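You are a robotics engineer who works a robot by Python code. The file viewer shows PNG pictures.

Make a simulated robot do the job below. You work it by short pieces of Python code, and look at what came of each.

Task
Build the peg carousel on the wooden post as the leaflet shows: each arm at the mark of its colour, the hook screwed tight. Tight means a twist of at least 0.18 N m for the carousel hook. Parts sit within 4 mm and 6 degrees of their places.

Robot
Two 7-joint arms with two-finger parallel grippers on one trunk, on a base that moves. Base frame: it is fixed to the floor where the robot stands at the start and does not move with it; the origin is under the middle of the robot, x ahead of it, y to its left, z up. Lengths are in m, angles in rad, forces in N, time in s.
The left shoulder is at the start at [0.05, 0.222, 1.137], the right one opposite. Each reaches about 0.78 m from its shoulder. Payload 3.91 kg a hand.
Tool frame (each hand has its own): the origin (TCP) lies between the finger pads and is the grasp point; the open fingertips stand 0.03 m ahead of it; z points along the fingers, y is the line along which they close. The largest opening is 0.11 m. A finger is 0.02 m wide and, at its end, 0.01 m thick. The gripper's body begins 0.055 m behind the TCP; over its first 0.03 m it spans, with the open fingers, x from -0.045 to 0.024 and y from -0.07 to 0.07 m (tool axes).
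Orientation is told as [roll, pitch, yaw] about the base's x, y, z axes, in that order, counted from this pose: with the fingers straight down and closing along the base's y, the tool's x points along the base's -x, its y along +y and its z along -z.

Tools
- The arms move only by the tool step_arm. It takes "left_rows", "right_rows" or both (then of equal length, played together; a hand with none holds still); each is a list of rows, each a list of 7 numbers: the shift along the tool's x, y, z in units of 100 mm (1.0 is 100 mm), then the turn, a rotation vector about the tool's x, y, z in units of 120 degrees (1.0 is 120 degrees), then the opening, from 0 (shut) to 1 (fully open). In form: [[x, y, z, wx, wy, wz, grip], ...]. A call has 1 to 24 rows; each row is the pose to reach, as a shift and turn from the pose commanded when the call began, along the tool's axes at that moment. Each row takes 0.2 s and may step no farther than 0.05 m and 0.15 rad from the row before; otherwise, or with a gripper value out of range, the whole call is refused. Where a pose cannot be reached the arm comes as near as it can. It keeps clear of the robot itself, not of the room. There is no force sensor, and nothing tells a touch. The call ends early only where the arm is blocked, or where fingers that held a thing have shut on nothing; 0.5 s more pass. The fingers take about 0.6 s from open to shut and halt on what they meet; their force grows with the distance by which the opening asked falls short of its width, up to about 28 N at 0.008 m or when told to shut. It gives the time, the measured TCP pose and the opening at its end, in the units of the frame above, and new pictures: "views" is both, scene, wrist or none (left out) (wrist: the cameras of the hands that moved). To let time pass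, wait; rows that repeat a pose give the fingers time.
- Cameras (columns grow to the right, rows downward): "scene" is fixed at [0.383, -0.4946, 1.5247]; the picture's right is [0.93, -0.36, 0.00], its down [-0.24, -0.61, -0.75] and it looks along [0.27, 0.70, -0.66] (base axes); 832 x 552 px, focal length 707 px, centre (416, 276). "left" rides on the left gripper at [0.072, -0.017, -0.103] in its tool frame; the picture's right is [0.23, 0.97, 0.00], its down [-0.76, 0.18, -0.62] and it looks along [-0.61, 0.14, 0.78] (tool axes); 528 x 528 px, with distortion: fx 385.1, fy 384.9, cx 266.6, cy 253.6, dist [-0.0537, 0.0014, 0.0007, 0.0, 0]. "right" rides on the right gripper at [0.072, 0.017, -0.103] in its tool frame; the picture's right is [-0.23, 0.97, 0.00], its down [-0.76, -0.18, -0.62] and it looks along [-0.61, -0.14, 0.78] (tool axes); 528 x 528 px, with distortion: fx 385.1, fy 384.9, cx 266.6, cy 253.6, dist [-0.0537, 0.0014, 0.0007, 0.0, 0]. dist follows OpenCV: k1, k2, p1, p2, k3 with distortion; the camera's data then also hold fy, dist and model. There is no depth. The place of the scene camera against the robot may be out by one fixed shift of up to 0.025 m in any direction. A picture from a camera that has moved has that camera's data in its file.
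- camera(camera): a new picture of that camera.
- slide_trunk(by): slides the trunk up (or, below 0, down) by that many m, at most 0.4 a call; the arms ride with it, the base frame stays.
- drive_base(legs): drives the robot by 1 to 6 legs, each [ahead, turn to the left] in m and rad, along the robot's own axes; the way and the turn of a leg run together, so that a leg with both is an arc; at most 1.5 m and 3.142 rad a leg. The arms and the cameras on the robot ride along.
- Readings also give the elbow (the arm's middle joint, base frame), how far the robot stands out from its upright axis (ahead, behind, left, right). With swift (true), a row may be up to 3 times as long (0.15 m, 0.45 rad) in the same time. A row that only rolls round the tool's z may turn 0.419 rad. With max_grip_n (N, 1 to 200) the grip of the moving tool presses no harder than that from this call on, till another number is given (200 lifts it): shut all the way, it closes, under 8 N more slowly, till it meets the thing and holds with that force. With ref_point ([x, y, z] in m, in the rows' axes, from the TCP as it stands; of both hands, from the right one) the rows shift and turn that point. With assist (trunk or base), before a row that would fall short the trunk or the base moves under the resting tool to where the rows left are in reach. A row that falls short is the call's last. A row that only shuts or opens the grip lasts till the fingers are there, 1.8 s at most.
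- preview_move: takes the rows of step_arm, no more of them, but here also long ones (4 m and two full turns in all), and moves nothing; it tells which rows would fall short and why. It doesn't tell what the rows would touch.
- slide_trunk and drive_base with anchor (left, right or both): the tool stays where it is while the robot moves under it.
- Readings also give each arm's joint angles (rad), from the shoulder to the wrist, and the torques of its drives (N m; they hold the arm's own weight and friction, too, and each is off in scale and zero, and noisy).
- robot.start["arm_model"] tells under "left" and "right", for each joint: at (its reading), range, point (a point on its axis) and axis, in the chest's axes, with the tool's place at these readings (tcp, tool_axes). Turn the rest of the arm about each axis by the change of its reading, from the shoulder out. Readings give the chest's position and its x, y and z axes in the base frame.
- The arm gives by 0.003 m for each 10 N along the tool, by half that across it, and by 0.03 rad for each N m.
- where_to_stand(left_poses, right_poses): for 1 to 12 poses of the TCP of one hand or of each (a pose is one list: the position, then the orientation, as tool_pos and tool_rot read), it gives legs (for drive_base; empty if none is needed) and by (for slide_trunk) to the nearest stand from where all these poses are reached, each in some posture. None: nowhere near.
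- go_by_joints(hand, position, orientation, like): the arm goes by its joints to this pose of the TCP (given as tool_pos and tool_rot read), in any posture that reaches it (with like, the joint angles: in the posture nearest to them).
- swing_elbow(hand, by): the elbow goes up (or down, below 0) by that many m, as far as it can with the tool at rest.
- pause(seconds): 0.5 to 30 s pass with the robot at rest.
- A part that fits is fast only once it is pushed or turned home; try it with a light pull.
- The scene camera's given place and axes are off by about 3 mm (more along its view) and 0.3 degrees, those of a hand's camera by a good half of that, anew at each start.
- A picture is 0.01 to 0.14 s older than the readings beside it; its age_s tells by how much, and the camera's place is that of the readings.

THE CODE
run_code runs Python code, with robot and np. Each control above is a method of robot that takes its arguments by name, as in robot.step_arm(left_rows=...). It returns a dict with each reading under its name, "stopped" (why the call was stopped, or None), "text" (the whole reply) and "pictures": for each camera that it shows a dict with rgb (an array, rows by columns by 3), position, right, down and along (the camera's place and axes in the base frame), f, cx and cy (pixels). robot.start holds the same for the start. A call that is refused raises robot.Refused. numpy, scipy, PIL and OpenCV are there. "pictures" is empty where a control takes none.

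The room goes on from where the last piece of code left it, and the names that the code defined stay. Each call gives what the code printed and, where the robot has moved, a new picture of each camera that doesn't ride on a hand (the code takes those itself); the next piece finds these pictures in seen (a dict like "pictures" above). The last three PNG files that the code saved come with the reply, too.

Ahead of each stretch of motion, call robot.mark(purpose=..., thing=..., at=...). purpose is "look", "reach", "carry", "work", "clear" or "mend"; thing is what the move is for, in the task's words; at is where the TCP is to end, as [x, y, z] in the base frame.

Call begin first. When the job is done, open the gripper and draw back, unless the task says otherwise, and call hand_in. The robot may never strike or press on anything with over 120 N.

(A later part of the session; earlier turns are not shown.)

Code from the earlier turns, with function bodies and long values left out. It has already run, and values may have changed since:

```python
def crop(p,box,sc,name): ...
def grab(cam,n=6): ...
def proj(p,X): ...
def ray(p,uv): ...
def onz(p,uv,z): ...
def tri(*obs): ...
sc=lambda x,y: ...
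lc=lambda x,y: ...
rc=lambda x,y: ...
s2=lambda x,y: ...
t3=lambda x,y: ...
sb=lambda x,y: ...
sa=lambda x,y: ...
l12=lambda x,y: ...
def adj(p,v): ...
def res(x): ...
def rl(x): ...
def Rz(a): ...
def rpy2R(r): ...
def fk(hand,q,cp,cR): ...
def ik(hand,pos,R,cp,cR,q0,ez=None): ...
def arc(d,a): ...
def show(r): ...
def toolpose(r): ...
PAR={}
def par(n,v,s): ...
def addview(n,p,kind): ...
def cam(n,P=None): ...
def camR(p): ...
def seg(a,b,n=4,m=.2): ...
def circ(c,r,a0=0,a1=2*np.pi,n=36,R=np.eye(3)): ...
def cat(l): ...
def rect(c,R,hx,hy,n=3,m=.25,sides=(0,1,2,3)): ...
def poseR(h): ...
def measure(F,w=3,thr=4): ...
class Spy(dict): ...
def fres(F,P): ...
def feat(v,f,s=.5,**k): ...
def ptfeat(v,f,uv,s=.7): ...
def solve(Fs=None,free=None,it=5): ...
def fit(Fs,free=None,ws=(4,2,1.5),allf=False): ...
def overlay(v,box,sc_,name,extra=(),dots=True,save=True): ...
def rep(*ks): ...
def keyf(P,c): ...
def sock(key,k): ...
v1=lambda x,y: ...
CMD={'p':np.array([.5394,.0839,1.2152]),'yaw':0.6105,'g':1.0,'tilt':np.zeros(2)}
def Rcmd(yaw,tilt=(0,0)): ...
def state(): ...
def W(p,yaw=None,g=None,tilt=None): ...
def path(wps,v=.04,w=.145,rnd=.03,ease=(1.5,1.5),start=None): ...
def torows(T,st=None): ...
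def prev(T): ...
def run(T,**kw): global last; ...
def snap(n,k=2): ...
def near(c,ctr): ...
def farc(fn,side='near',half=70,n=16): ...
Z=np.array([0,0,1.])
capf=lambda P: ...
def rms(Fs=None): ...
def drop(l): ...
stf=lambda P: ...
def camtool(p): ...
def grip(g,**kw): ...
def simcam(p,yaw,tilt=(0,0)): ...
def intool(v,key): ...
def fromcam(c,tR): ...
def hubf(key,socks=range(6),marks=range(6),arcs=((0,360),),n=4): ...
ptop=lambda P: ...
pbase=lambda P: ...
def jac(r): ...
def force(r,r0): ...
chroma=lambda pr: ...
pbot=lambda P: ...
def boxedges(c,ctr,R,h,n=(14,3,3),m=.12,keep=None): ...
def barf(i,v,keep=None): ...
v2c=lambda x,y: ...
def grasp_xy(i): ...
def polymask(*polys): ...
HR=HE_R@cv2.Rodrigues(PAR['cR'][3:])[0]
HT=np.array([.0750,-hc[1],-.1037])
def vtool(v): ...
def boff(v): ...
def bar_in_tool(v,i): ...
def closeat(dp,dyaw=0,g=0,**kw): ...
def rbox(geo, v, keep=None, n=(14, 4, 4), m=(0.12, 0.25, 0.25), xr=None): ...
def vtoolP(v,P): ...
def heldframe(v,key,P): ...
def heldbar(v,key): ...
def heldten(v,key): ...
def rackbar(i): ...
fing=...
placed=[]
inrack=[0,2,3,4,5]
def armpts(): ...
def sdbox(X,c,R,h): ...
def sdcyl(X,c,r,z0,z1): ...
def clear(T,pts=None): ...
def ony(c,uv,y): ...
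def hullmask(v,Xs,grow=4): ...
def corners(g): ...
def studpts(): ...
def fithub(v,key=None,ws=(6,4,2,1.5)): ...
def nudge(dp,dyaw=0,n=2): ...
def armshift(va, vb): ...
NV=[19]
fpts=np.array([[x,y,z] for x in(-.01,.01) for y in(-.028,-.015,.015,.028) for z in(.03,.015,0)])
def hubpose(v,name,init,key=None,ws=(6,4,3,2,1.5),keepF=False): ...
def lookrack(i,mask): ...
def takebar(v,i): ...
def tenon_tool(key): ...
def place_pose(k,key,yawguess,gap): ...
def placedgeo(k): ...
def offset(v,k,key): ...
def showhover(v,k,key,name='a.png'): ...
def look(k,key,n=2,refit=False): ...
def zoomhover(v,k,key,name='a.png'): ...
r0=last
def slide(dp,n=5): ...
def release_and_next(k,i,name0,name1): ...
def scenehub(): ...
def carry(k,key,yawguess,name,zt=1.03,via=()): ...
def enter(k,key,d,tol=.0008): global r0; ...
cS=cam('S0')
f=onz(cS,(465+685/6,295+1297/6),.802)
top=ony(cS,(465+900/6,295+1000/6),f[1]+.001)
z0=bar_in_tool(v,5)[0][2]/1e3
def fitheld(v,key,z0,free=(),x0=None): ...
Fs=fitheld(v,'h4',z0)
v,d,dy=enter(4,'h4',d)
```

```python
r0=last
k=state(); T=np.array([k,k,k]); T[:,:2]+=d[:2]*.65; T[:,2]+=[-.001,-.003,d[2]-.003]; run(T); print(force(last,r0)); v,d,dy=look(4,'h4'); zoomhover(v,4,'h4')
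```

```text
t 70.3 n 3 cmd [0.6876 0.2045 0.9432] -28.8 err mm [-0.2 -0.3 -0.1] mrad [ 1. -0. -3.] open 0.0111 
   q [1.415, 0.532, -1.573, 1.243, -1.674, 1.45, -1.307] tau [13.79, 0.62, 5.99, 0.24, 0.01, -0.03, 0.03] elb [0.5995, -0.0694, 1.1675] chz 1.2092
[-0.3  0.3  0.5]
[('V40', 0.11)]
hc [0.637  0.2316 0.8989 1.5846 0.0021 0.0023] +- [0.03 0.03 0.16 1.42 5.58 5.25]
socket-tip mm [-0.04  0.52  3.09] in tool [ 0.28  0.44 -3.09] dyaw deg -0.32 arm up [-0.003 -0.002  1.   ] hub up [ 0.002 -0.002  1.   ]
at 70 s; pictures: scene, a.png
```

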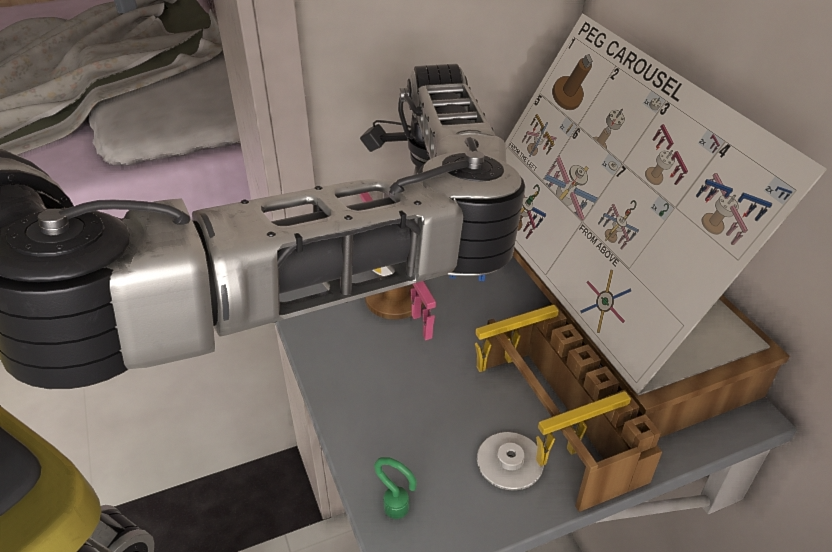

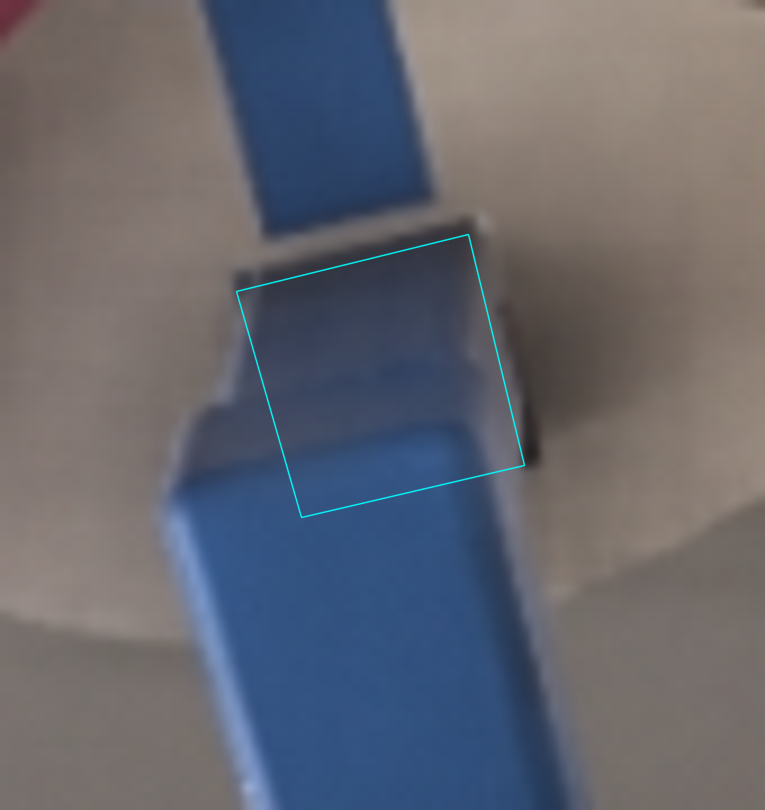

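```python
robot.mark(purpose='work',thing='blue arm',at=[*map(float,CMD['p'][:2]),.926])
slide(np.array([0,.0002,d[2]-.0185-.0018]),6); print(force(last,r0)); v,d,dy=look(4,'h4'); zoomhover(v,4,'h4','b.png')
B1=np.array([-.0026,-.0026,0])
if d[2]>.0178 and abs(PAR['hc'][4:]).max()<.03:
    v=release_and_next(4,4,'blue arm','yellow arm'); scenehub()
```

```text
t 71.7 n 6 cmd [0.6876 0.2047 0.926 ] -28.8 err mm [-0.6 -1.1  1. ] mrad [ 1. -0. -3.] open 0.0111 
   q [1.389, 0.522, -1.581, 1.223, -1.686, 1.422, -1.316] tau [12.7, -0.17, 6.11, 0.16, 0.09, -0.19, 0.04] elb [0.594, -0.0675, 1.1628] chz 1.2093
[-0.1 -0.7  1.8]
[('V41', 0.12)]
hc [0.6385 0.2304 0.8984 1.5812 0.0016 0.0036] +- [0.03 0.03 0.13 1.27 4.7  4.27]
socket-tip mm [-0.03  0.26 18.68] in tool [  0.14   0.24 -18.68] dyaw deg -0.45 arm up [-0.003 -0.002  1.   ] hub up [ 0.004 -0.002  1.   ]
t 72.4 n 1 cmd [0.6876 0.2047 0.926 ] -28.8 err mm [ 0.7 -1.  -1.2] mrad [ 1. -0. -3.] open 0.0298 
   q [1.388, 0.522, -1.581, 1.223, -1.688, 1.419, -1.316] tau [14.07, -0.03, 5.92, 0.66, 0.01, -0.14, 0.1] elb [0.594, -0.0675, 1.1628] chz 1.2092
every row is in reach {'hub': 8, 'stud': 44, 'wall': 152, 'leaf': 60, 'arm0': 51, 'arm3': 18, 'arm1': 67, 'arm4': 6, 'rack0': 60, 'rack4': 14}
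t 77.3 n 22 cmd [ 0.759  -0.1063  0.937 ] -178.6 err mm [-1.7 -1.1 -0.8] mrad [-3.  4.  2.] open 0.0298 
   q [1.307, 1.312, -1.518, 1.475, -1.618, 1.368, 0.75] tau [8.79, 3.48, 6.69, 0.12, -0.12, 0.04, 0.13] elb [0.541, -0.2879, 1.1857] chz 1.2095
[('V42', 0.19)]
boff [-2.9 -1.7 -0.8] bar (array([36.2367,  0.9886, 40.4793]), array([-73.7604,   0.4089,  41.0287]))
[('S43', 0.1)]
hs [ 0.6386  0.2314  0.8988  1.5857 -0.0021  0.0064] +- [ 1.19  3.49  2.95  9.49 11.55  9.78]
at 77 s; pictures: scene, b.png, a.png
```

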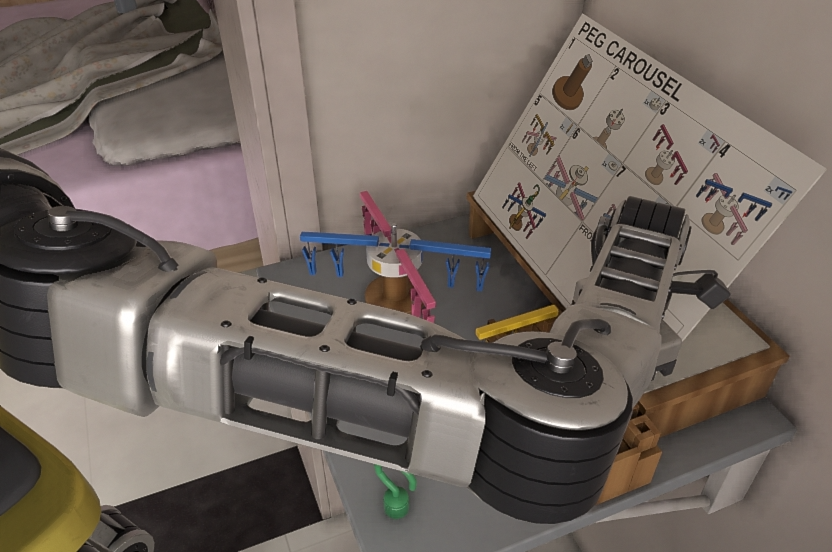

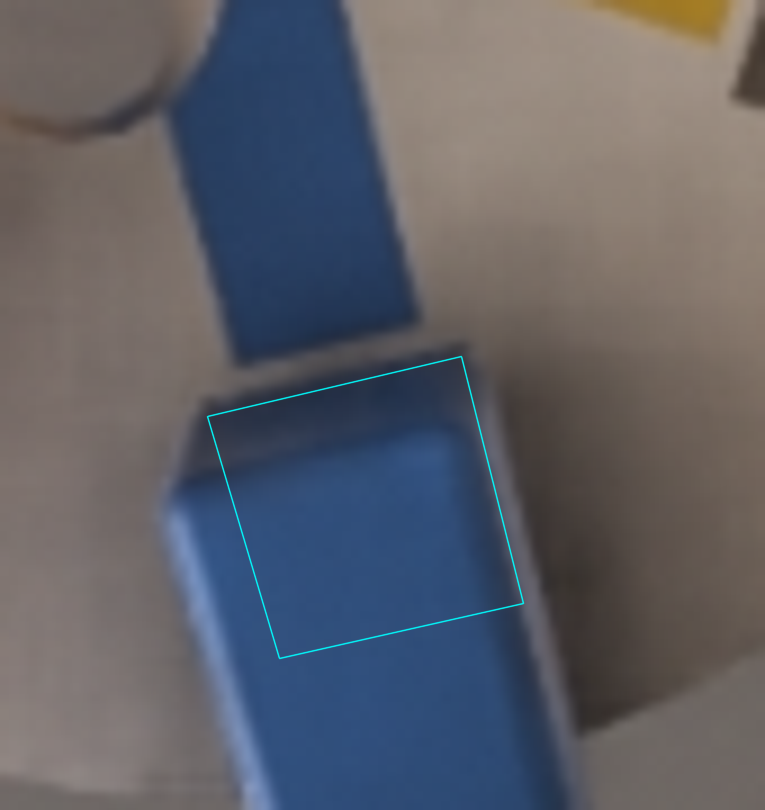

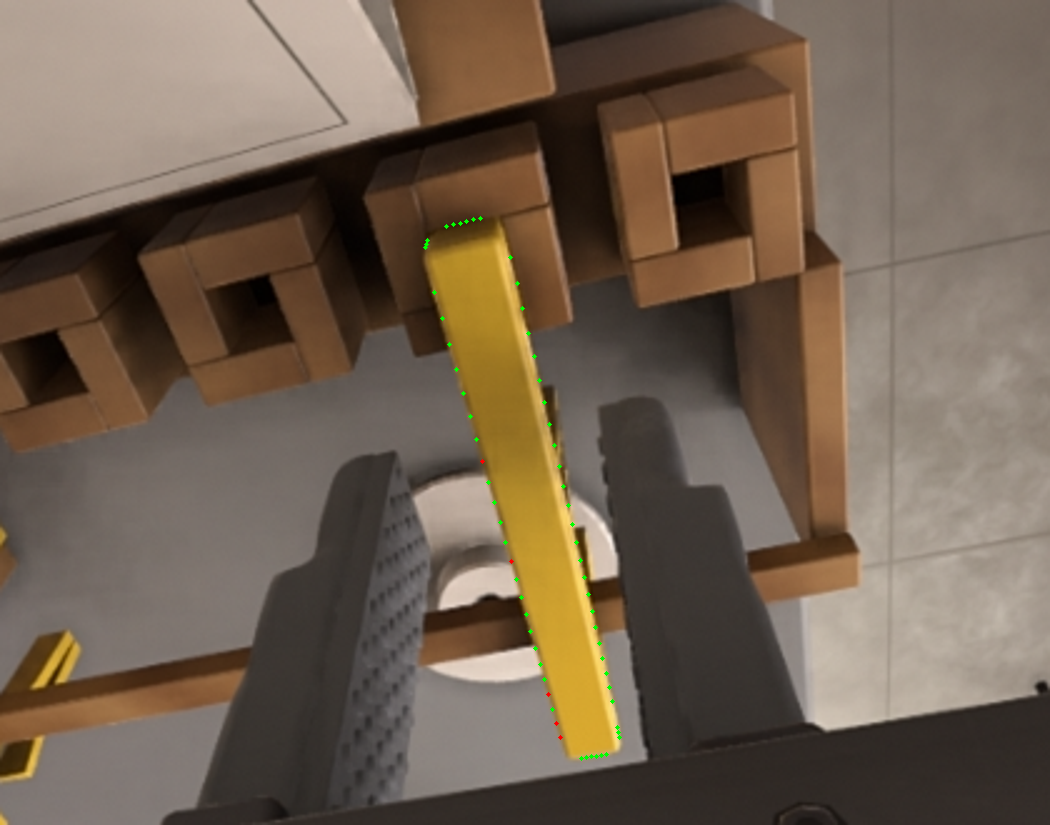

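```python
def takebar(v,i):
    a,b=bar_in_tool(v,i); p,R=vtool(v); y0=a[1]+(b[1]-a[1])*.33
    dp=R@np.array([a[0]-35.8,y0,a[2]-18.2])/1e3
    T=path([W(CMD['p']+dp)],v=.015,ease=(1,1.5)); k=T[-1].copy(); k1=k.copy(); k1[4]=.2; k[4]=0
    run(np.vstack([T,k1,k])); v=lookrack(i,fing); inrack.remove(i); return v
v=takebar(v,4); z0=bar_in_tool(v,4)[0][2]/1e3
par('h5',[bar_in_tool(v,4)[0][0]/1e3-.0003,.0002,z0,0,0,0],.001)
par('hc',[.6378,.2313,.8988,1.585,0,0],.01); B0=np.array([-.0008,-.0007,0])
v,d,dy=carry(5,'h5',31,'yellow arm',zt=1.025)
```

```text
t 79.0 n 5 cmd [ 0.7594 -0.1071  0.9147] -178.6 err mm [ 0.8 -0.6 -0.5] mrad [-3.  4.  2.] open 0.0109 
   q [1.264, 1.293, -1.532, 1.445, -1.623, 1.309, 0.742] tau [8.33, 3.53, 6.57, 0.09, 0.0, 0.0, 0.06] elb [0.5433, -0.2845, 1.1791] chz 1.2095
[('V44', 0.14)]
boff [-2.3 -1.5 -0.5] bar (array([35.1413,  0.3927, 18.5838]), array([-74.8567,  -0.2195,  18.8316]))
every row is in reach {'hub': 7, 'stud': 16, 'wall': 79, 'leaf': 17, 'arm0': 11, 'arm3': 29, 'arm1': 30, 'arm4': 9, 'rack0': 37} 33 [0.6874 0.2609 0.9533]
t 86.5 n 33 cmd [0.6874 0.2609 0.9533] 30.8 err mm [ 0.2  0.1 -2.2] mrad [2. 3. 0.] open 0.0109 
   q [1.431, 0.318, -1.543, 0.976, -1.669, 1.484, -2.41] tau [14.98, 0.62, 5.5, 0.57, -0.02, -0.12, 0.09] elb [0.5827, -0.0074, 1.1684] chz 1.2079
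h5 [ 0.0347  0.0002  0.0186 -0.0023 -0.0073  0.0005] +- [0.14 0.04 0.05 0.97 5.05 0.5 ]
[('V45', 0.16), ('V45', 0.13)]
[('V45', 0.1)]
hc [ 0.6385  0.2305  0.8977  1.5809  0.0006 -0.0035] +- [0.05 0.05 0.31 2.21 7.19 8.92]
socket-tip mm [-0.1  -1.25 -6.4 ] in tool [ 0.71 -1.04  6.4 ] dyaw deg -0.26 arm up [-0.002 -0.007  1.   ] hub up [-0.003 -0.001  1.   ]
at 86 s; pictures: scene, a.png, b.png
```

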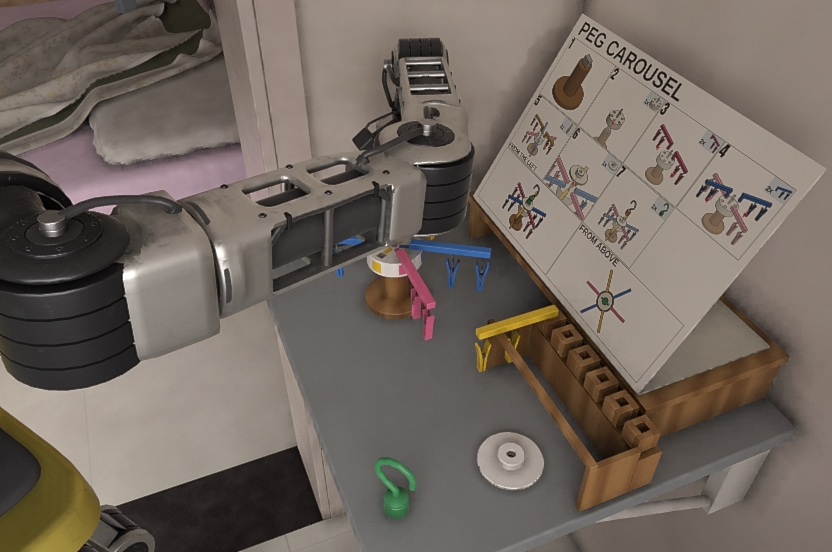

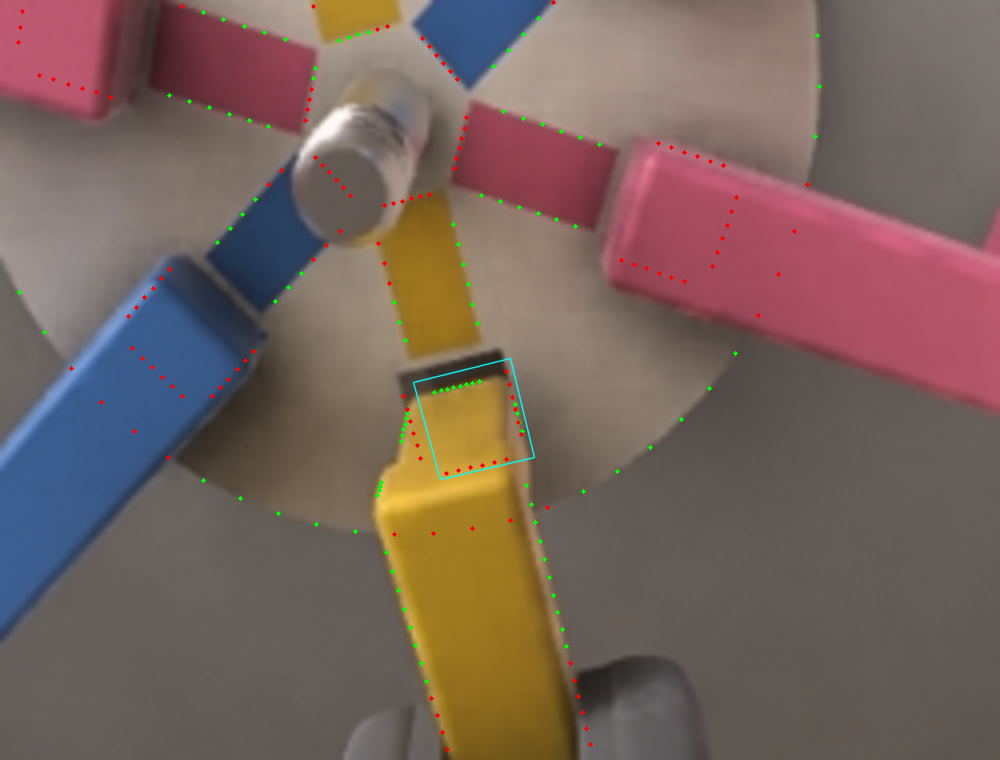

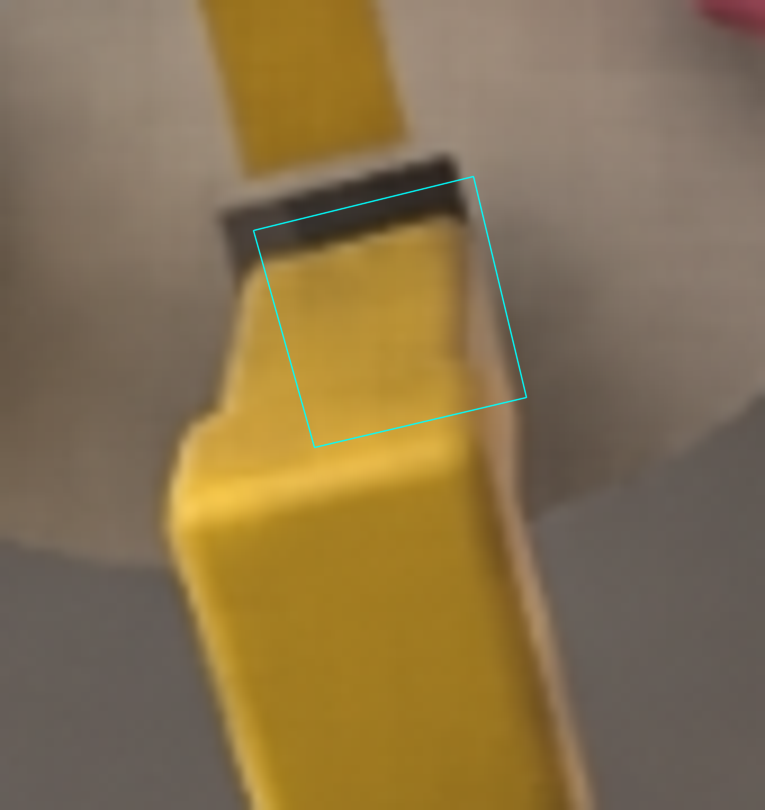

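```python
v,d,dy=enter(5,'h5',d*[.75,.75,1])
```

```text
t 87.2 n 2 cmd [0.6874 0.26   0.9489] 30.8 err mm [ 0.7 -0.2 -0.2] mrad [2. 3. 0.] open 0.0109 
   q [1.426, 0.321, -1.545, 0.976, -1.67, 1.477, -2.412] tau [15.08, -0.28, 5.33, -0.35, 0.01, -0.12, 0.04] elb [0.5849, -0.0107, 1.1663] chz 1.2079
[('V46', 0.06)]
hc [ 0.6383  0.2313  0.8981  1.5812  0.     -0.001 ] +- [0.05 0.04 0.3  2.1  6.56 8.83]
socket-tip mm [-0.67 -0.02 -3.15] in tool [0.58 0.32 3.15] dyaw deg -0.26 arm up [-0.002 -0.006  1.   ] hub up [-0.001 -0.     1.   ]
t 87.9 n 2 cmd [0.6869 0.2599 0.9427] 30.8 err mm [ 0.3  0.1 -0. ] mrad [2. 3. 0.] open 0.0109 
   q [1.415, 0.318, -1.548, 0.972, -1.676, 1.466, -2.412] tau [14.88, 0.64, 5.33, 0.69, -0.02, -0.15, 0.13] elb [0.5828, -0.0076, 1.1638] chz 1.2079
[ 0.2 -0.1  0.1]
[('V47', 0.12)]
hc [ 0.6384  0.231   0.8981  1.5825 -0.0017 -0.0011] +- [0.05 0.04 0.27 1.89 6.18 7.75]
socket-tip mm [ 0.18 -0.25  2.96] in tool [-0.03 -0.3  -2.96] dyaw deg -0.19 arm up [-0.003 -0.007  1.   ] hub up [-0.001  0.002  1.   ]
at 88 s; pictures: scene, a.png
```

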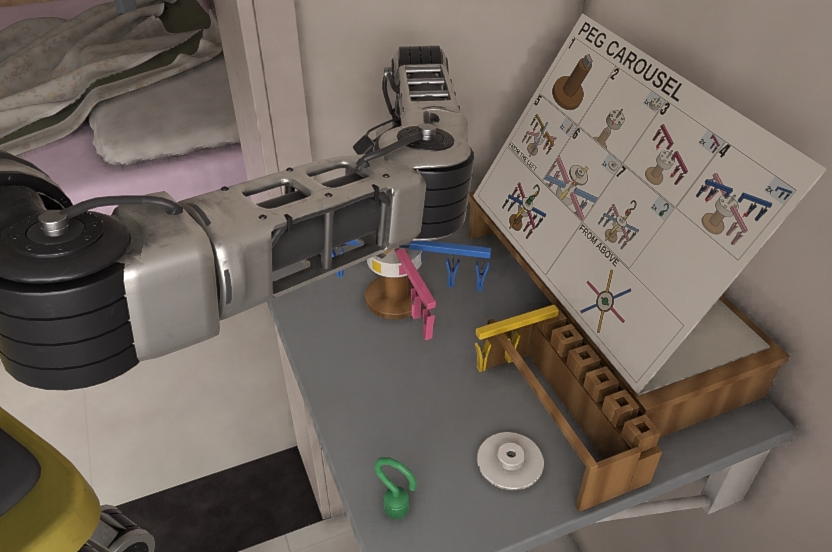

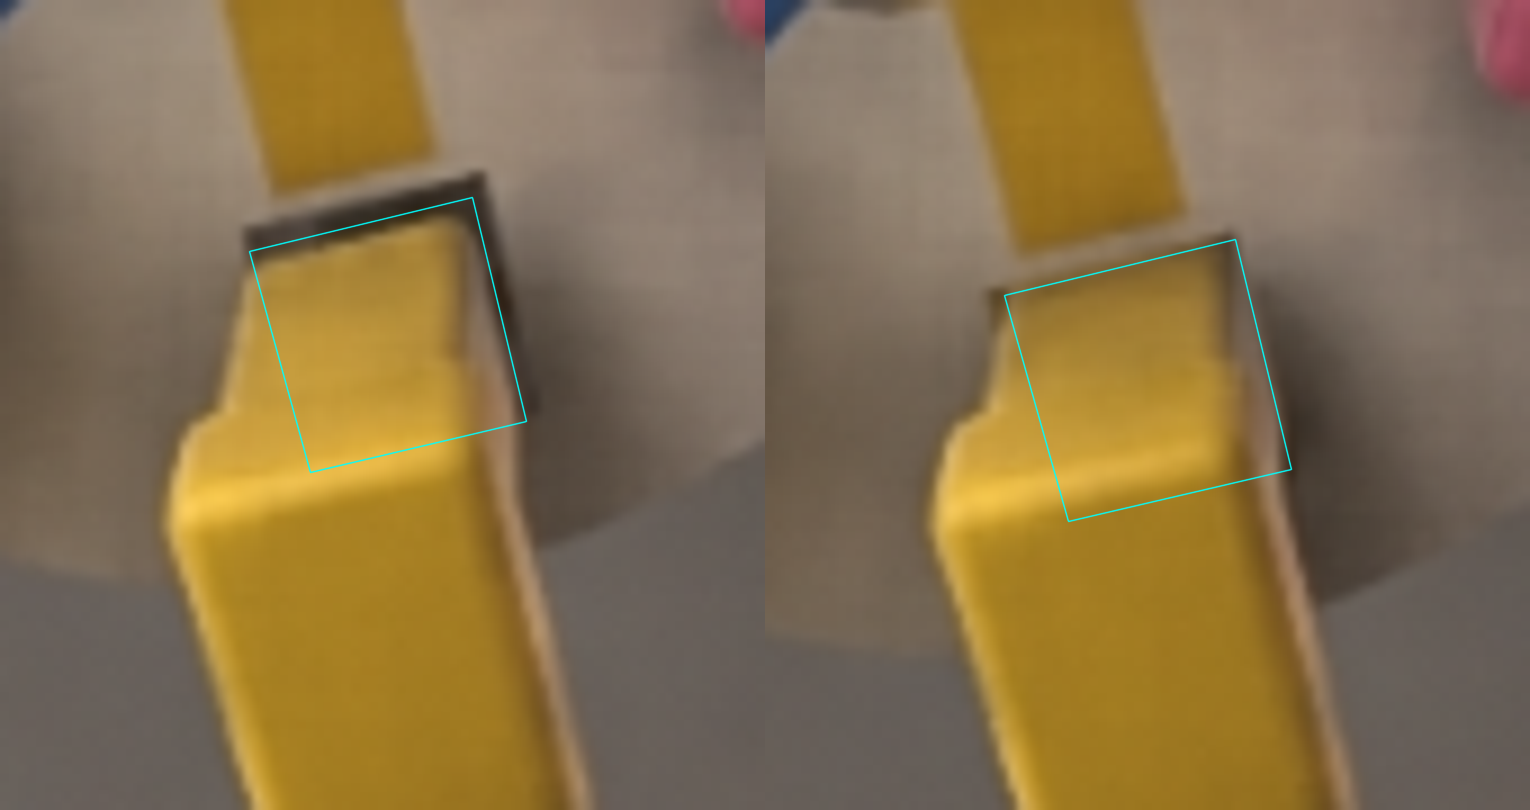

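```python
robot.mark(purpose='work',thing='yellow arm',at=[*map(float,CMD['p'][:2]),.926])
slide(np.array([.0001,-.0001,d[2]-.0185-.0018]),6); print(force(last,r0)); v,d,dy=look(5,'h5'); zoomhover(v,5,'h5','b.png')
B1=np.array([-.0015,-.002,0])
if d[2]>.0178 and abs(PAR['hc'][4:]).max()<.03:
    v=release_and_next(5,0,'yellow arm','yellow arm')
```

```text
t 89.4 n 6 cmd [0.687  0.2598 0.9254] 30.8 err mm [0.1 0.5 2.7] mrad [1. 8. 0.] open 0.0109 
   q [1.389, 0.307, -1.555, 0.942, -1.681, 1.44, -2.428] tau [13.99, 1.27, 4.49, -1.07, -0.47, -0.21, -0.03] elb [0.5822, -0.0014, 1.1554] chz 1.208
[-2.5  0.4  3. ]
[('V48', 0.12)]
hc [ 0.6389  0.2311  0.8996  1.5818 -0.005   0.0069] +- [0.04 0.03 0.19 1.62 4.64 6.03]
socket-tip mm [ 0.11  0.12 18.  ] in tool [ -0.06   0.11 -18.  ] dyaw deg -0.18 arm up [ 0.002 -0.006  1.   ] hub up [0.007 0.005 1.   ]
t 90.1 n 1 cmd [0.687  0.2598 0.9254] 30.8 err mm [ 1.5 -0.  -0.8] mrad [-4. -0. -1.] open 0.03 
   q [1.389, 0.305, -1.559, 0.944, -1.688, 1.436, -2.424] tau [15.0, 0.66, 5.4, 0.64, -0.03, -0.13, 0.14] elb [0.5822, -0.0014, 1.1554] chz 1.2078
every row is in reach {'hub': 8, 'stud': 43, 'wall': 97, 'leaf': 60, 'arm0': 20, 'arm3': 49, 'arm1': 50, 'arm4': 17, 'arm5': 6, 'rack0': 14}
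t 96.9 n 29 cmd [0.7543 0.0454 0.937 ] -178.6 err mm [-0.8 -0.6 -1.5] mrad [ 1.  1. -4.] open 0.03 
   q [1.325, 0.939, -1.463, 1.361, -1.693, 1.45, 1.009] tau [11.81, 2.38, 6.68, 0.12, -0.05, -0.21, 0.02] elb [0.5887, -0.1877, 1.1657] chz 1.2074
[('V49', 0.18)]
boff [-2.  -2.   1.2] bar (array([36.2927,  0.0881, 42.6284]), array([-73.7072,   0.2166,  42.6768]))
at 97 s; pictures: scene, b.png, a.png
```

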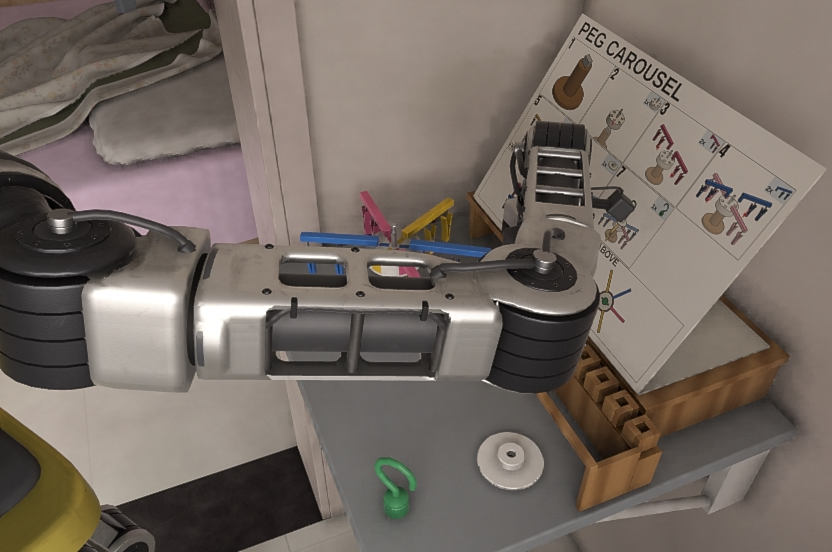

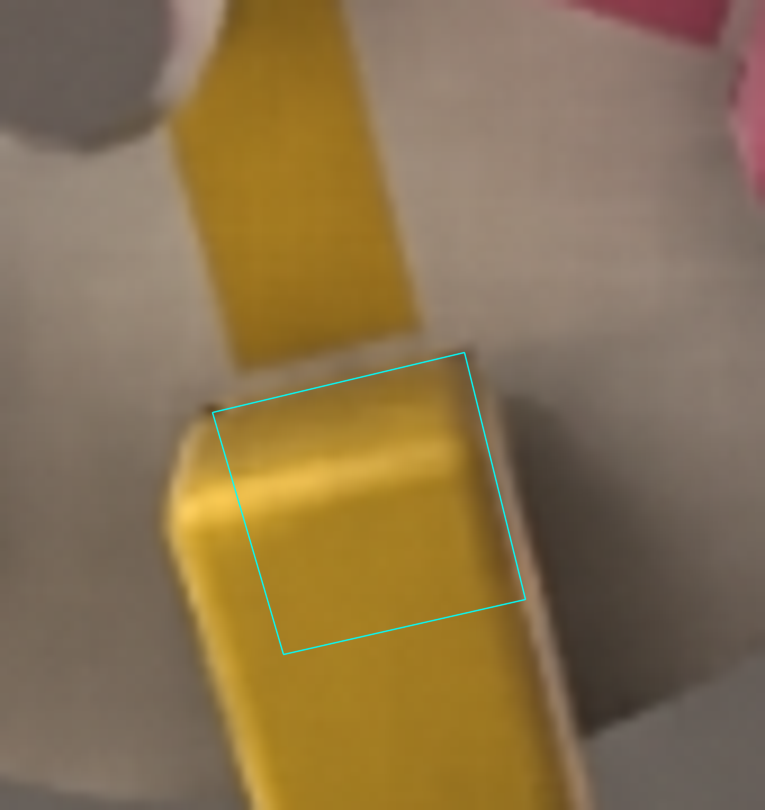

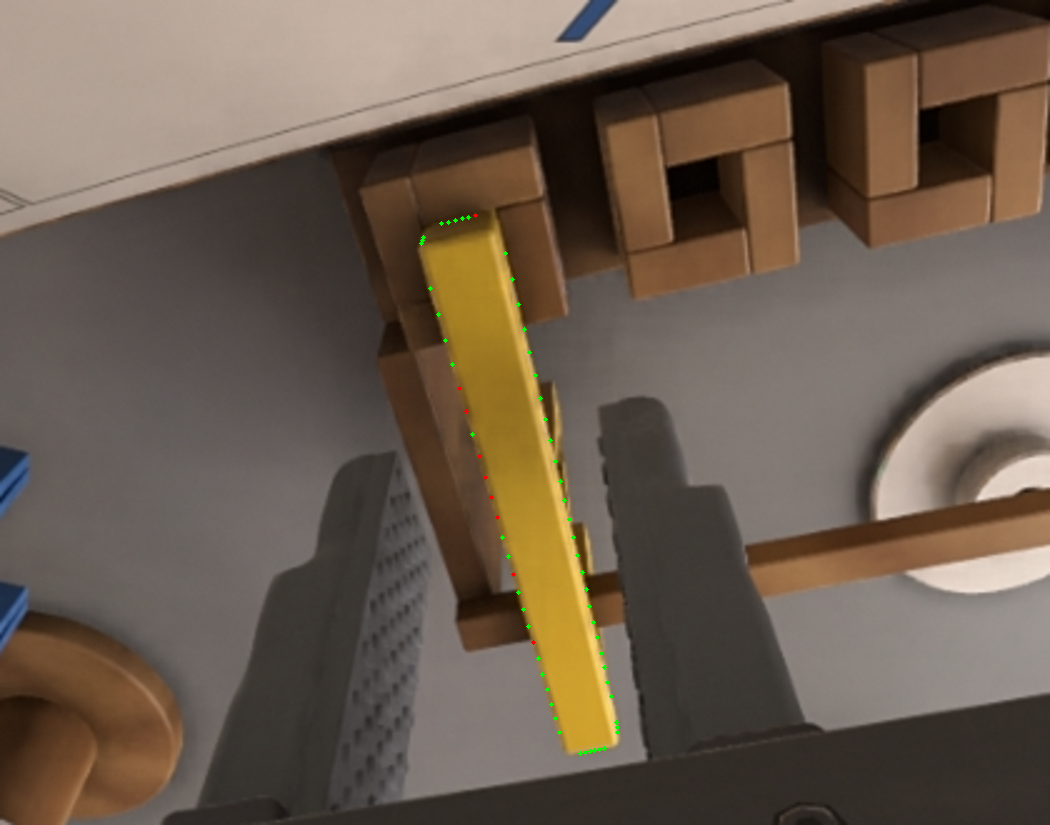

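```python
v=takebar(v,0); z0=bar_in_tool(v,0)[0][2]/1e3
par('h6',[bar_in_tool(v,0)[0][0]/1e3-.0003,.0002,z0,0,0,0],.001)
par('hc',[.6381,.2313,.8988,1.582,0,0],.01); B0=np.array([-.0022,0,0])
v,d,dy=carry(2,'h6',-149,'yellow arm',zt=1.025)
```

```text
t 98.7 n 5 cmd [0.7547 0.0453 0.9126] -178.6 err mm [-1.1 -0.9 -0.4] mrad [-1.  2. -4.] open 0.0108 
   q [1.281, 0.92, -1.475, 1.328, -1.709, 1.4, 0.998] tau [11.94, 2.06, 6.28, 0.69, 0.12, -0.19, 0.06] elb [0.5904, -0.1837, 1.1537] chz 1.2074
[('V50', 0.3)]
boff [-2.8 -1.8  0.2] bar (array([36.6466,  0.1675, 17.2371]), array([-73.3533,   0.2099,  17.3767]))
every row is in reach {'hub': 6, 'stud': 18, 'wall': 160, 'leaf': 18, 'arm0': 31, 'arm3': 11, 'arm1': 11, 'arm4': 31, 'arm5': 42} 14 [0.5901 0.2018 0.9519]
t 102.0 n 14 cmd [0.5901 0.2018 0.9519] -149.4 err mm [0.5 1.8 0.9] mrad [-3. -2.  1.] open 0.0108 
   q [1.353, 0.585, -1.497, 1.646, -1.758, 1.539, 1.131] tau [12.16, 0.51, 6.78, 0.65, 0.02, -0.06, 0.09] elb [0.6001, -0.0859, 1.1546] chz 1.2107
h6 [ 0.0358  0.0001  0.0172 -0.002  -0.0013  0.0005] +- [0.14 0.04 0.05 0.97 5.05 0.5 ]
[('V51', 0.19), ('V51', 0.17)]
[('V51', 0.12)]
hc [ 0.6377  0.2307  0.8997  1.5821  0.0026 -0.0042] +- [ 0.06  0.04  0.32  2.34  7.15 10.52]
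socket-tip mm [-0.68  1.27 -8.31] in tool [ 0.05 -1.47  8.3 ] dyaw deg -0.13 arm up [-0.003  0.004  1.   ] hub up [-0.004 -0.003  1.   ]
at 102 s; pictures: scene, a.png, b.png
```

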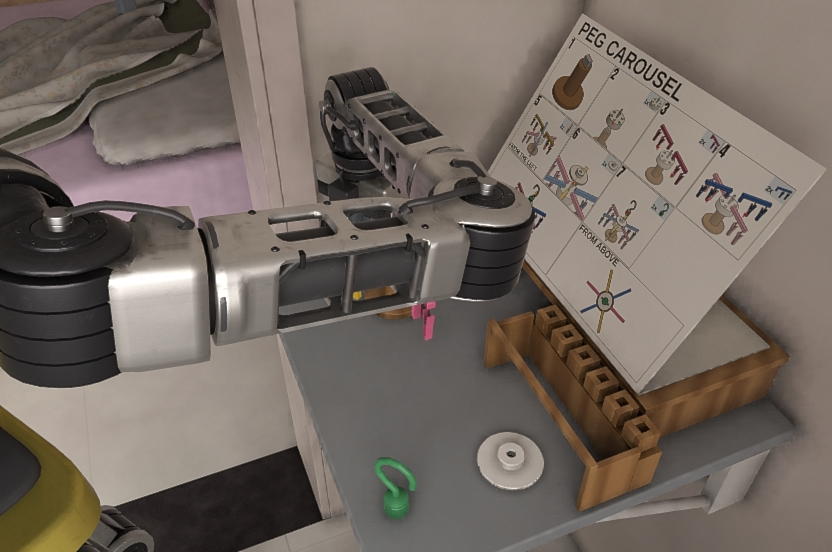

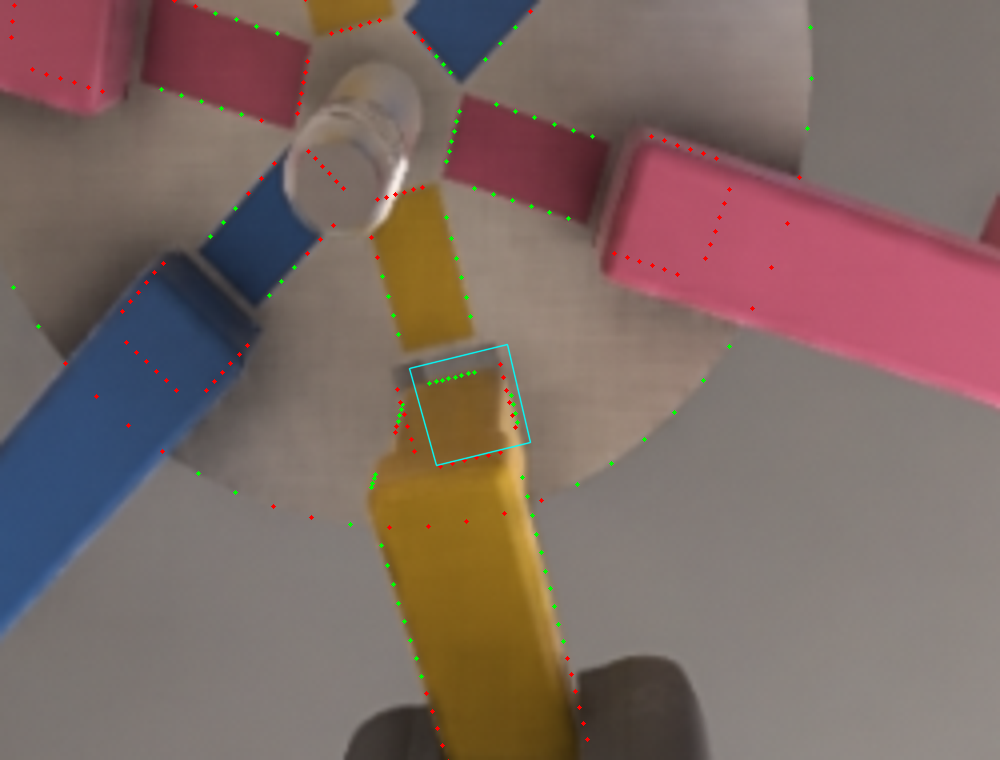

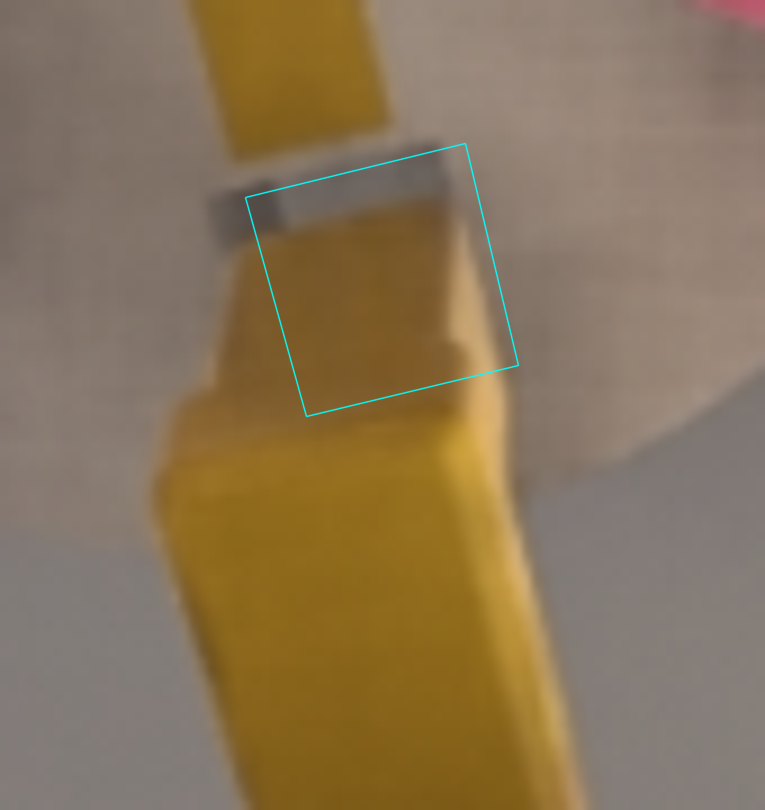

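```python
v,d,dy=enter(2,'h6',d*[.8,.8,.93])
```

```text
t 102.8 n 2 cmd [0.5895 0.2028 0.9462] -149.4 err mm [ 0.7 -0.5  0.7] mrad [-3. -2.  1.] open 0.0108 
   q [1.358, 0.581, -1.525, 1.641, -1.754, 1.515, 1.134] tau [12.3, 0.13, 6.87, 0.64, -0.03, -0.13, 0.12] elb [0.5992, -0.0864, 1.1592] chz 1.2108
[('V52', 0.12)]
hc [ 0.6392  0.2301  0.8991  1.5821 -0.0006 -0.0035] +- [0.05 0.04 0.34 2.29 8.26 8.9 ]
socket-tip mm [ 0.11  0.9  -2.14] in tool [ 0.55 -0.73  2.14] dyaw deg -0.07 arm up [-0.004  0.006  1.   ] hub up [-0.004  0.001  1.   ]
at 103 s; pictures: scene, a.png
```

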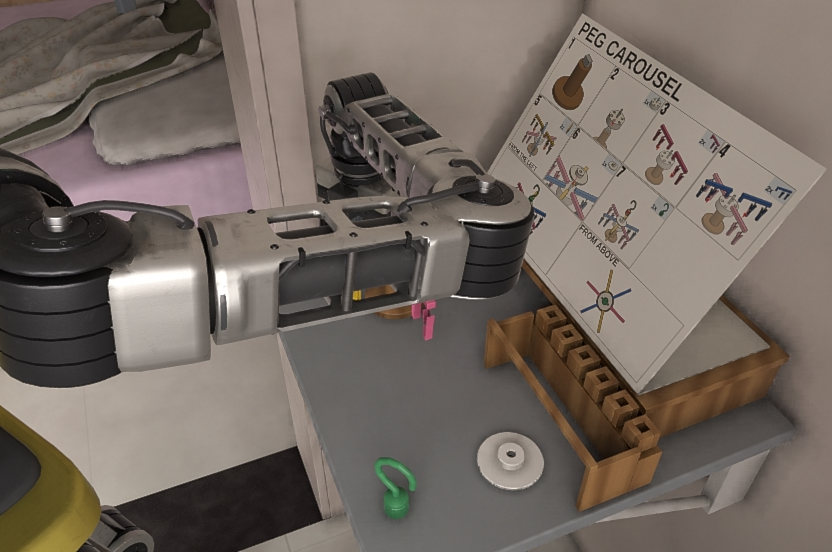

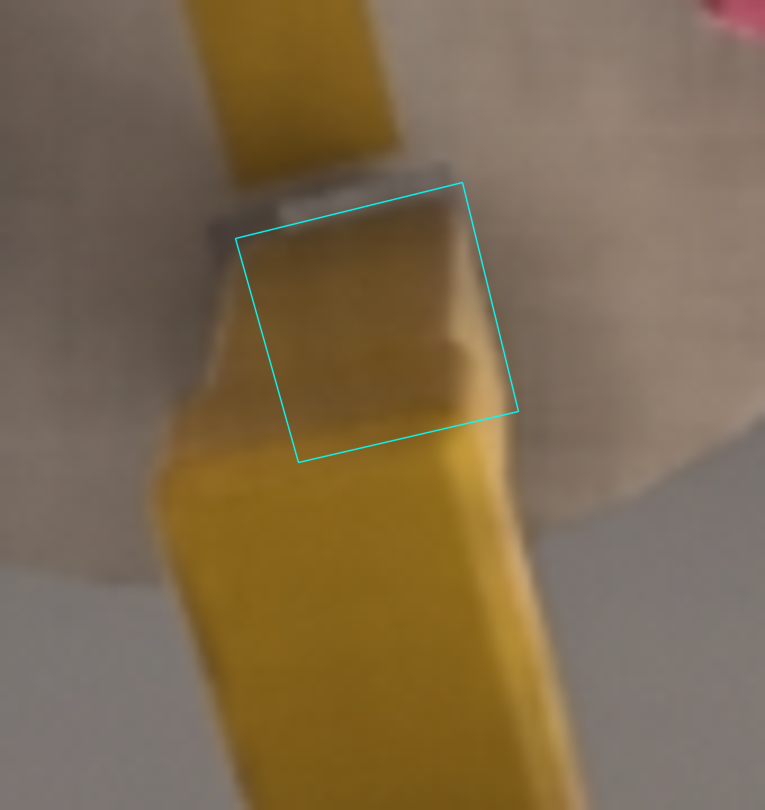

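```python
r0=last
k=state(); T=np.array([k,k,k]); T[:,:2]+=d[:2]*.85; T[:,2]+=[-.001,-.003,d[2]-.003]; run(T); print(force(last,r0)); v,d,dy=look(2,'h6'); zoomhover(v,2,'h6')
# rack rail and cap from the scene picture
n='S%d'%NV[0]; NV[0]+=1; addview(n,grab('scene',4),'S'); Scap=n
cS=cam(n); print('rail',onz(cS,(487,322),.8846),onz(cS,(588,468),.8846))
overlay(n,(465,305,675,520),5,'b.png',extra=[circ(PAR['cap0'],PAR['capd'][1])[0],circ(PAR['cap0']-Z*PAR['capd'][3],PAR['capd'][2])[0]]); rep('cap0','capd','tz')
```

```text
t 103.7 n 3 cmd [0.5896 0.2036 0.9411] -149.4 err mm [1.2 0.4 0.3] mrad [-3. -2.  1.] open 0.0108 
   q [1.351, 0.576, -1.529, 1.634, -1.761, 1.508, 1.134] tau [12.04, 0.85, 6.8, 1.39, 0.01, -0.21, 0.03] elb [0.5937, -0.0874, 1.1535] chz 1.2108
[ 0.5 -0.3  0.2]
[('V53', 0.03)]
hc [ 0.6368  0.231   0.8976  1.569   0.0023 -0.0017] +- [0.06 0.05 0.3  2.25 7.45 7.97]
socket-tip mm [-0.06  0.13  2.5 ] in tool [ 0.01 -0.14 -2.5 ] dyaw deg -0.79 arm up [0.    0.006 1.   ] hub up [-0.002 -0.002  1.   ]
rail [0.7002 0.0615 0.8846] [ 0.7052 -0.1684  0.8846]
cap0 [ 0.6669 -0.0839  0.8152] +- [0.26 0.23 1.23]
capd [0.0048 0.015  0.0385 0.0101] +- [0.08 5.   0.15 0.41]
tz [0.8025] +- [1.26]
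at 104 s; pictures: scene, a.png, b.png
```

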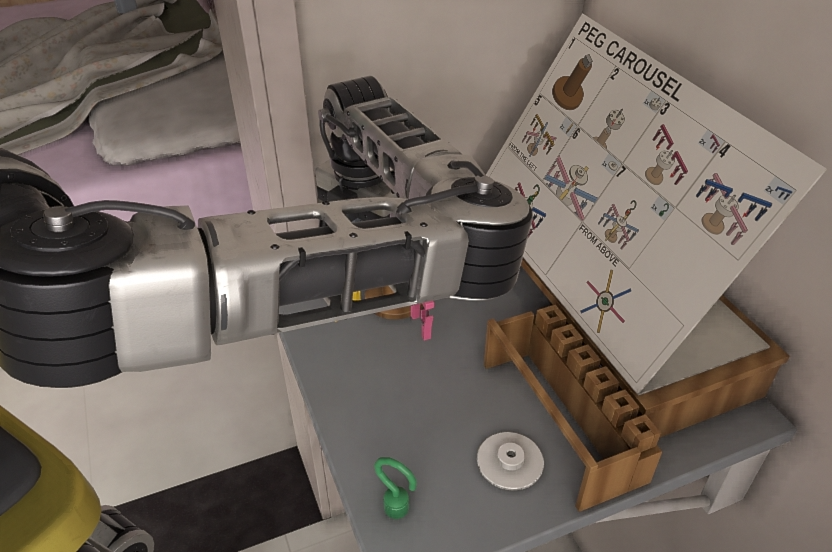

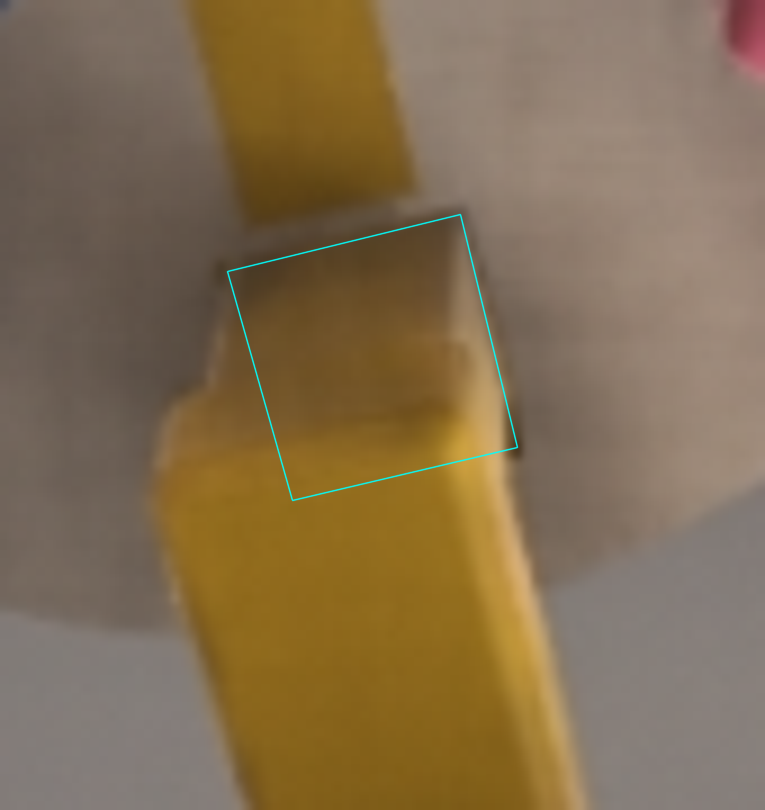

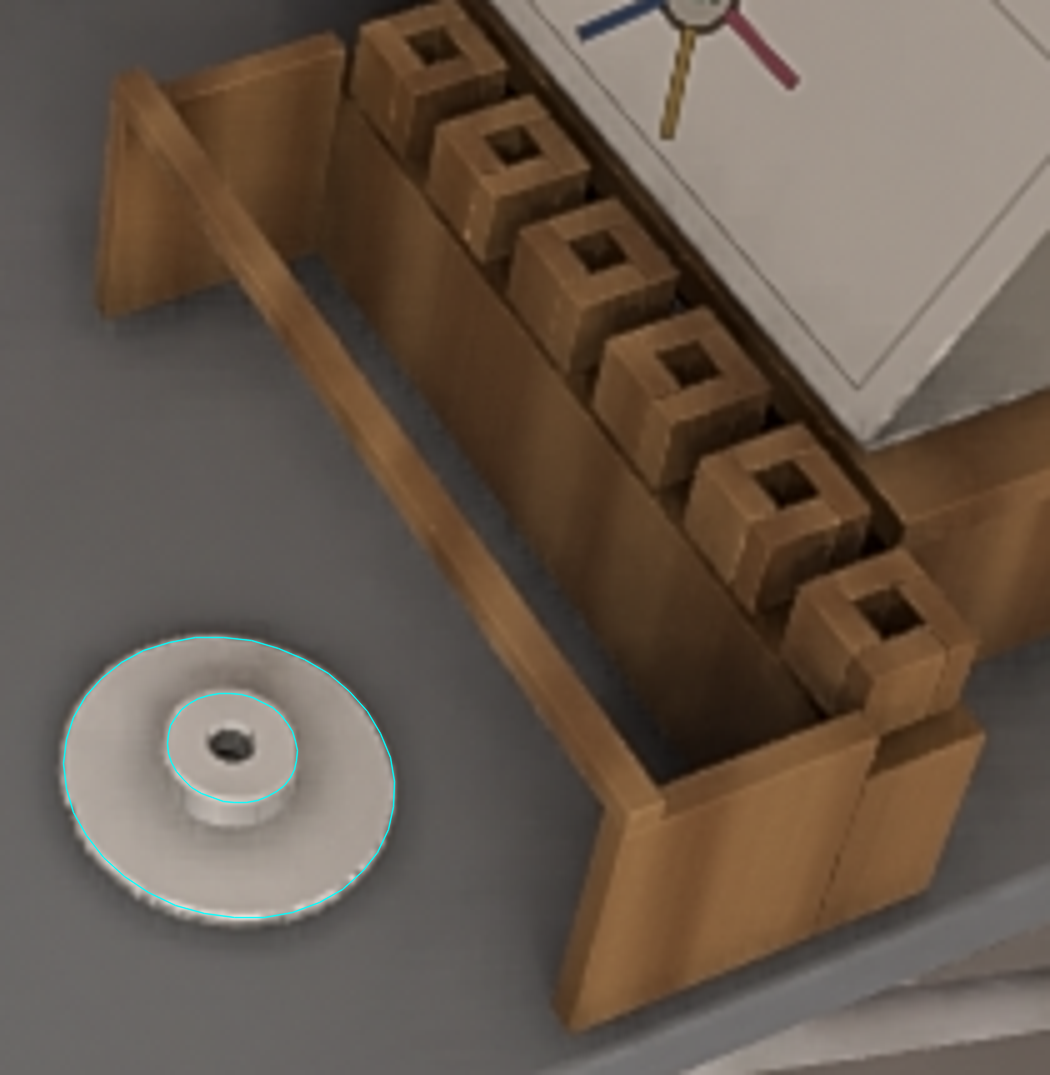

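```python
c3=cam('V3')
for uv,y in[((307,504),-.0549),((358,597),-.0549),((1018,351),.0549),((1022,468),.0549)]:
    dd=HR@camR(c3).T@ray(c3,np.array(uv)/2.5); print('fingertip',(HT+dd*(y-HT[1])/dd[1])*1e3)
robot.mark(purpose='work',thing='yellow arm',at=[*map(float,CMD['p'][:2]),.925])
slide(np.array([.0001,-.0003,d[2]-.0185-.0018]),6); print(force(last,r0)); v,d,dy=look(2,'h6'); zoomhover(v,2,'h6','b.png')
assert d[2]>.0178 and abs(PAR['hc'][4:]).max()<.03
p=CMD['p'].copy(); robot.mark(purpose='clear',thing='yellow arm',at=[*map(float,p[:2]),.99]); grip(.27); placed.append(2)
g=PAR['cap0'][:2]+[.002,.002]
T=path([W(np.r_[p[:2],.99]),W(np.r_[g,.975],.0245-np.pi,.47),W(np.r_[g,.915])],v=.04,rnd=.03,ease=(1.5,2)); c=clear(T,fpts); pv=prev(T); print(pv,c)
assert min(c.values())>=5 and 'every' in pv
robot.mark(purpose='reach',thing='cap',at=[*map(float,g),.837]); run(T)
snap('C1',3)
overlay('C1',(60,0,480,330),3,'a.png',extra=[circ(PAR['cap0'],PAR['capd'][0])[0],circ(PAR['cap0'],PAR['capd'][1])[0],circ(PAR['cap0']-Z*PAR['capd'][3],PAR['capd'][2])[0]])
```

```text
fingertip [ 11.8581 -54.9     27.5407]
fingertip [ -7.2965 -54.9     27.9589]
fingertip [12.3504 54.9    26.5053]
fingertip [-6.1823 54.9    25.2748]
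t 105.1 n 6 cmd [0.5897 0.2033 0.9233] -149.4 err mm [-0.4  0.6  1.4] mrad [ 0. -4.  1.] open 0.0108 
   q [1.323, 0.574, -1.543, 1.62, -1.789, 1.477, 1.127] tau [10.38, 0.23, 5.56, 0.3, -0.17, -0.29, 0.07] elb [0.5978, -0.0829, 1.1471] chz 1.2109
[-0.6 -0.9  5.2]
[('V55', 0.12)]
hc [ 0.6376  0.2311  0.8996  1.5888  0.0043 -0.0059] +- [0.04 0.03 0.21 1.74 4.97 5.82]
socket-tip mm [-0.45  0.24 18.36] in tool [ -0.2   -0.4  -18.36] dyaw deg 0.28 arm up [-0.004  0.002  1.   ] hub up [-0.006 -0.004  1.   ]
t 105.7 n 1 cmd [0.5897 0.2033 0.9233] -149.4 err mm [ 0.8 -0.9 -0.1] mrad [1. 5. 1.] open 0.03 
   q [1.318, 0.576, -1.541, 1.616, -1.785, 1.47, 1.122] tau [12.34, 0.38, 6.66, 0.61, 0.17, -0.03, 0.04] elb [0.5949, -0.0846, 1.1444] chz 1.2108
every row is in reach {'hub': 10, 'stud': 45, 'wall': 153, 'leaf': 128, 'arm0': 52, 'arm3': 22, 'arm1': 19, 'arm4': 52, 'arm5': 68, 'arm2': 6}
t 108.7 n 12 cmd [ 0.6689 -0.0819  0.915 ] -178.6 err mm [0.3 1.3 0.1] mrad [-2. -2.  2.] open 0.05 
   q [1.159, 1.426, -1.478, 1.878, -1.728, 1.288, 1.054] tau [6.68, 4.69, 6.43, 0.24, 0.12, -0.07, 0.03] elb [0.5208, -0.3149, 1.1846] chz 1.2108
at 109 s; pictures: scene, b.png, a.png
```

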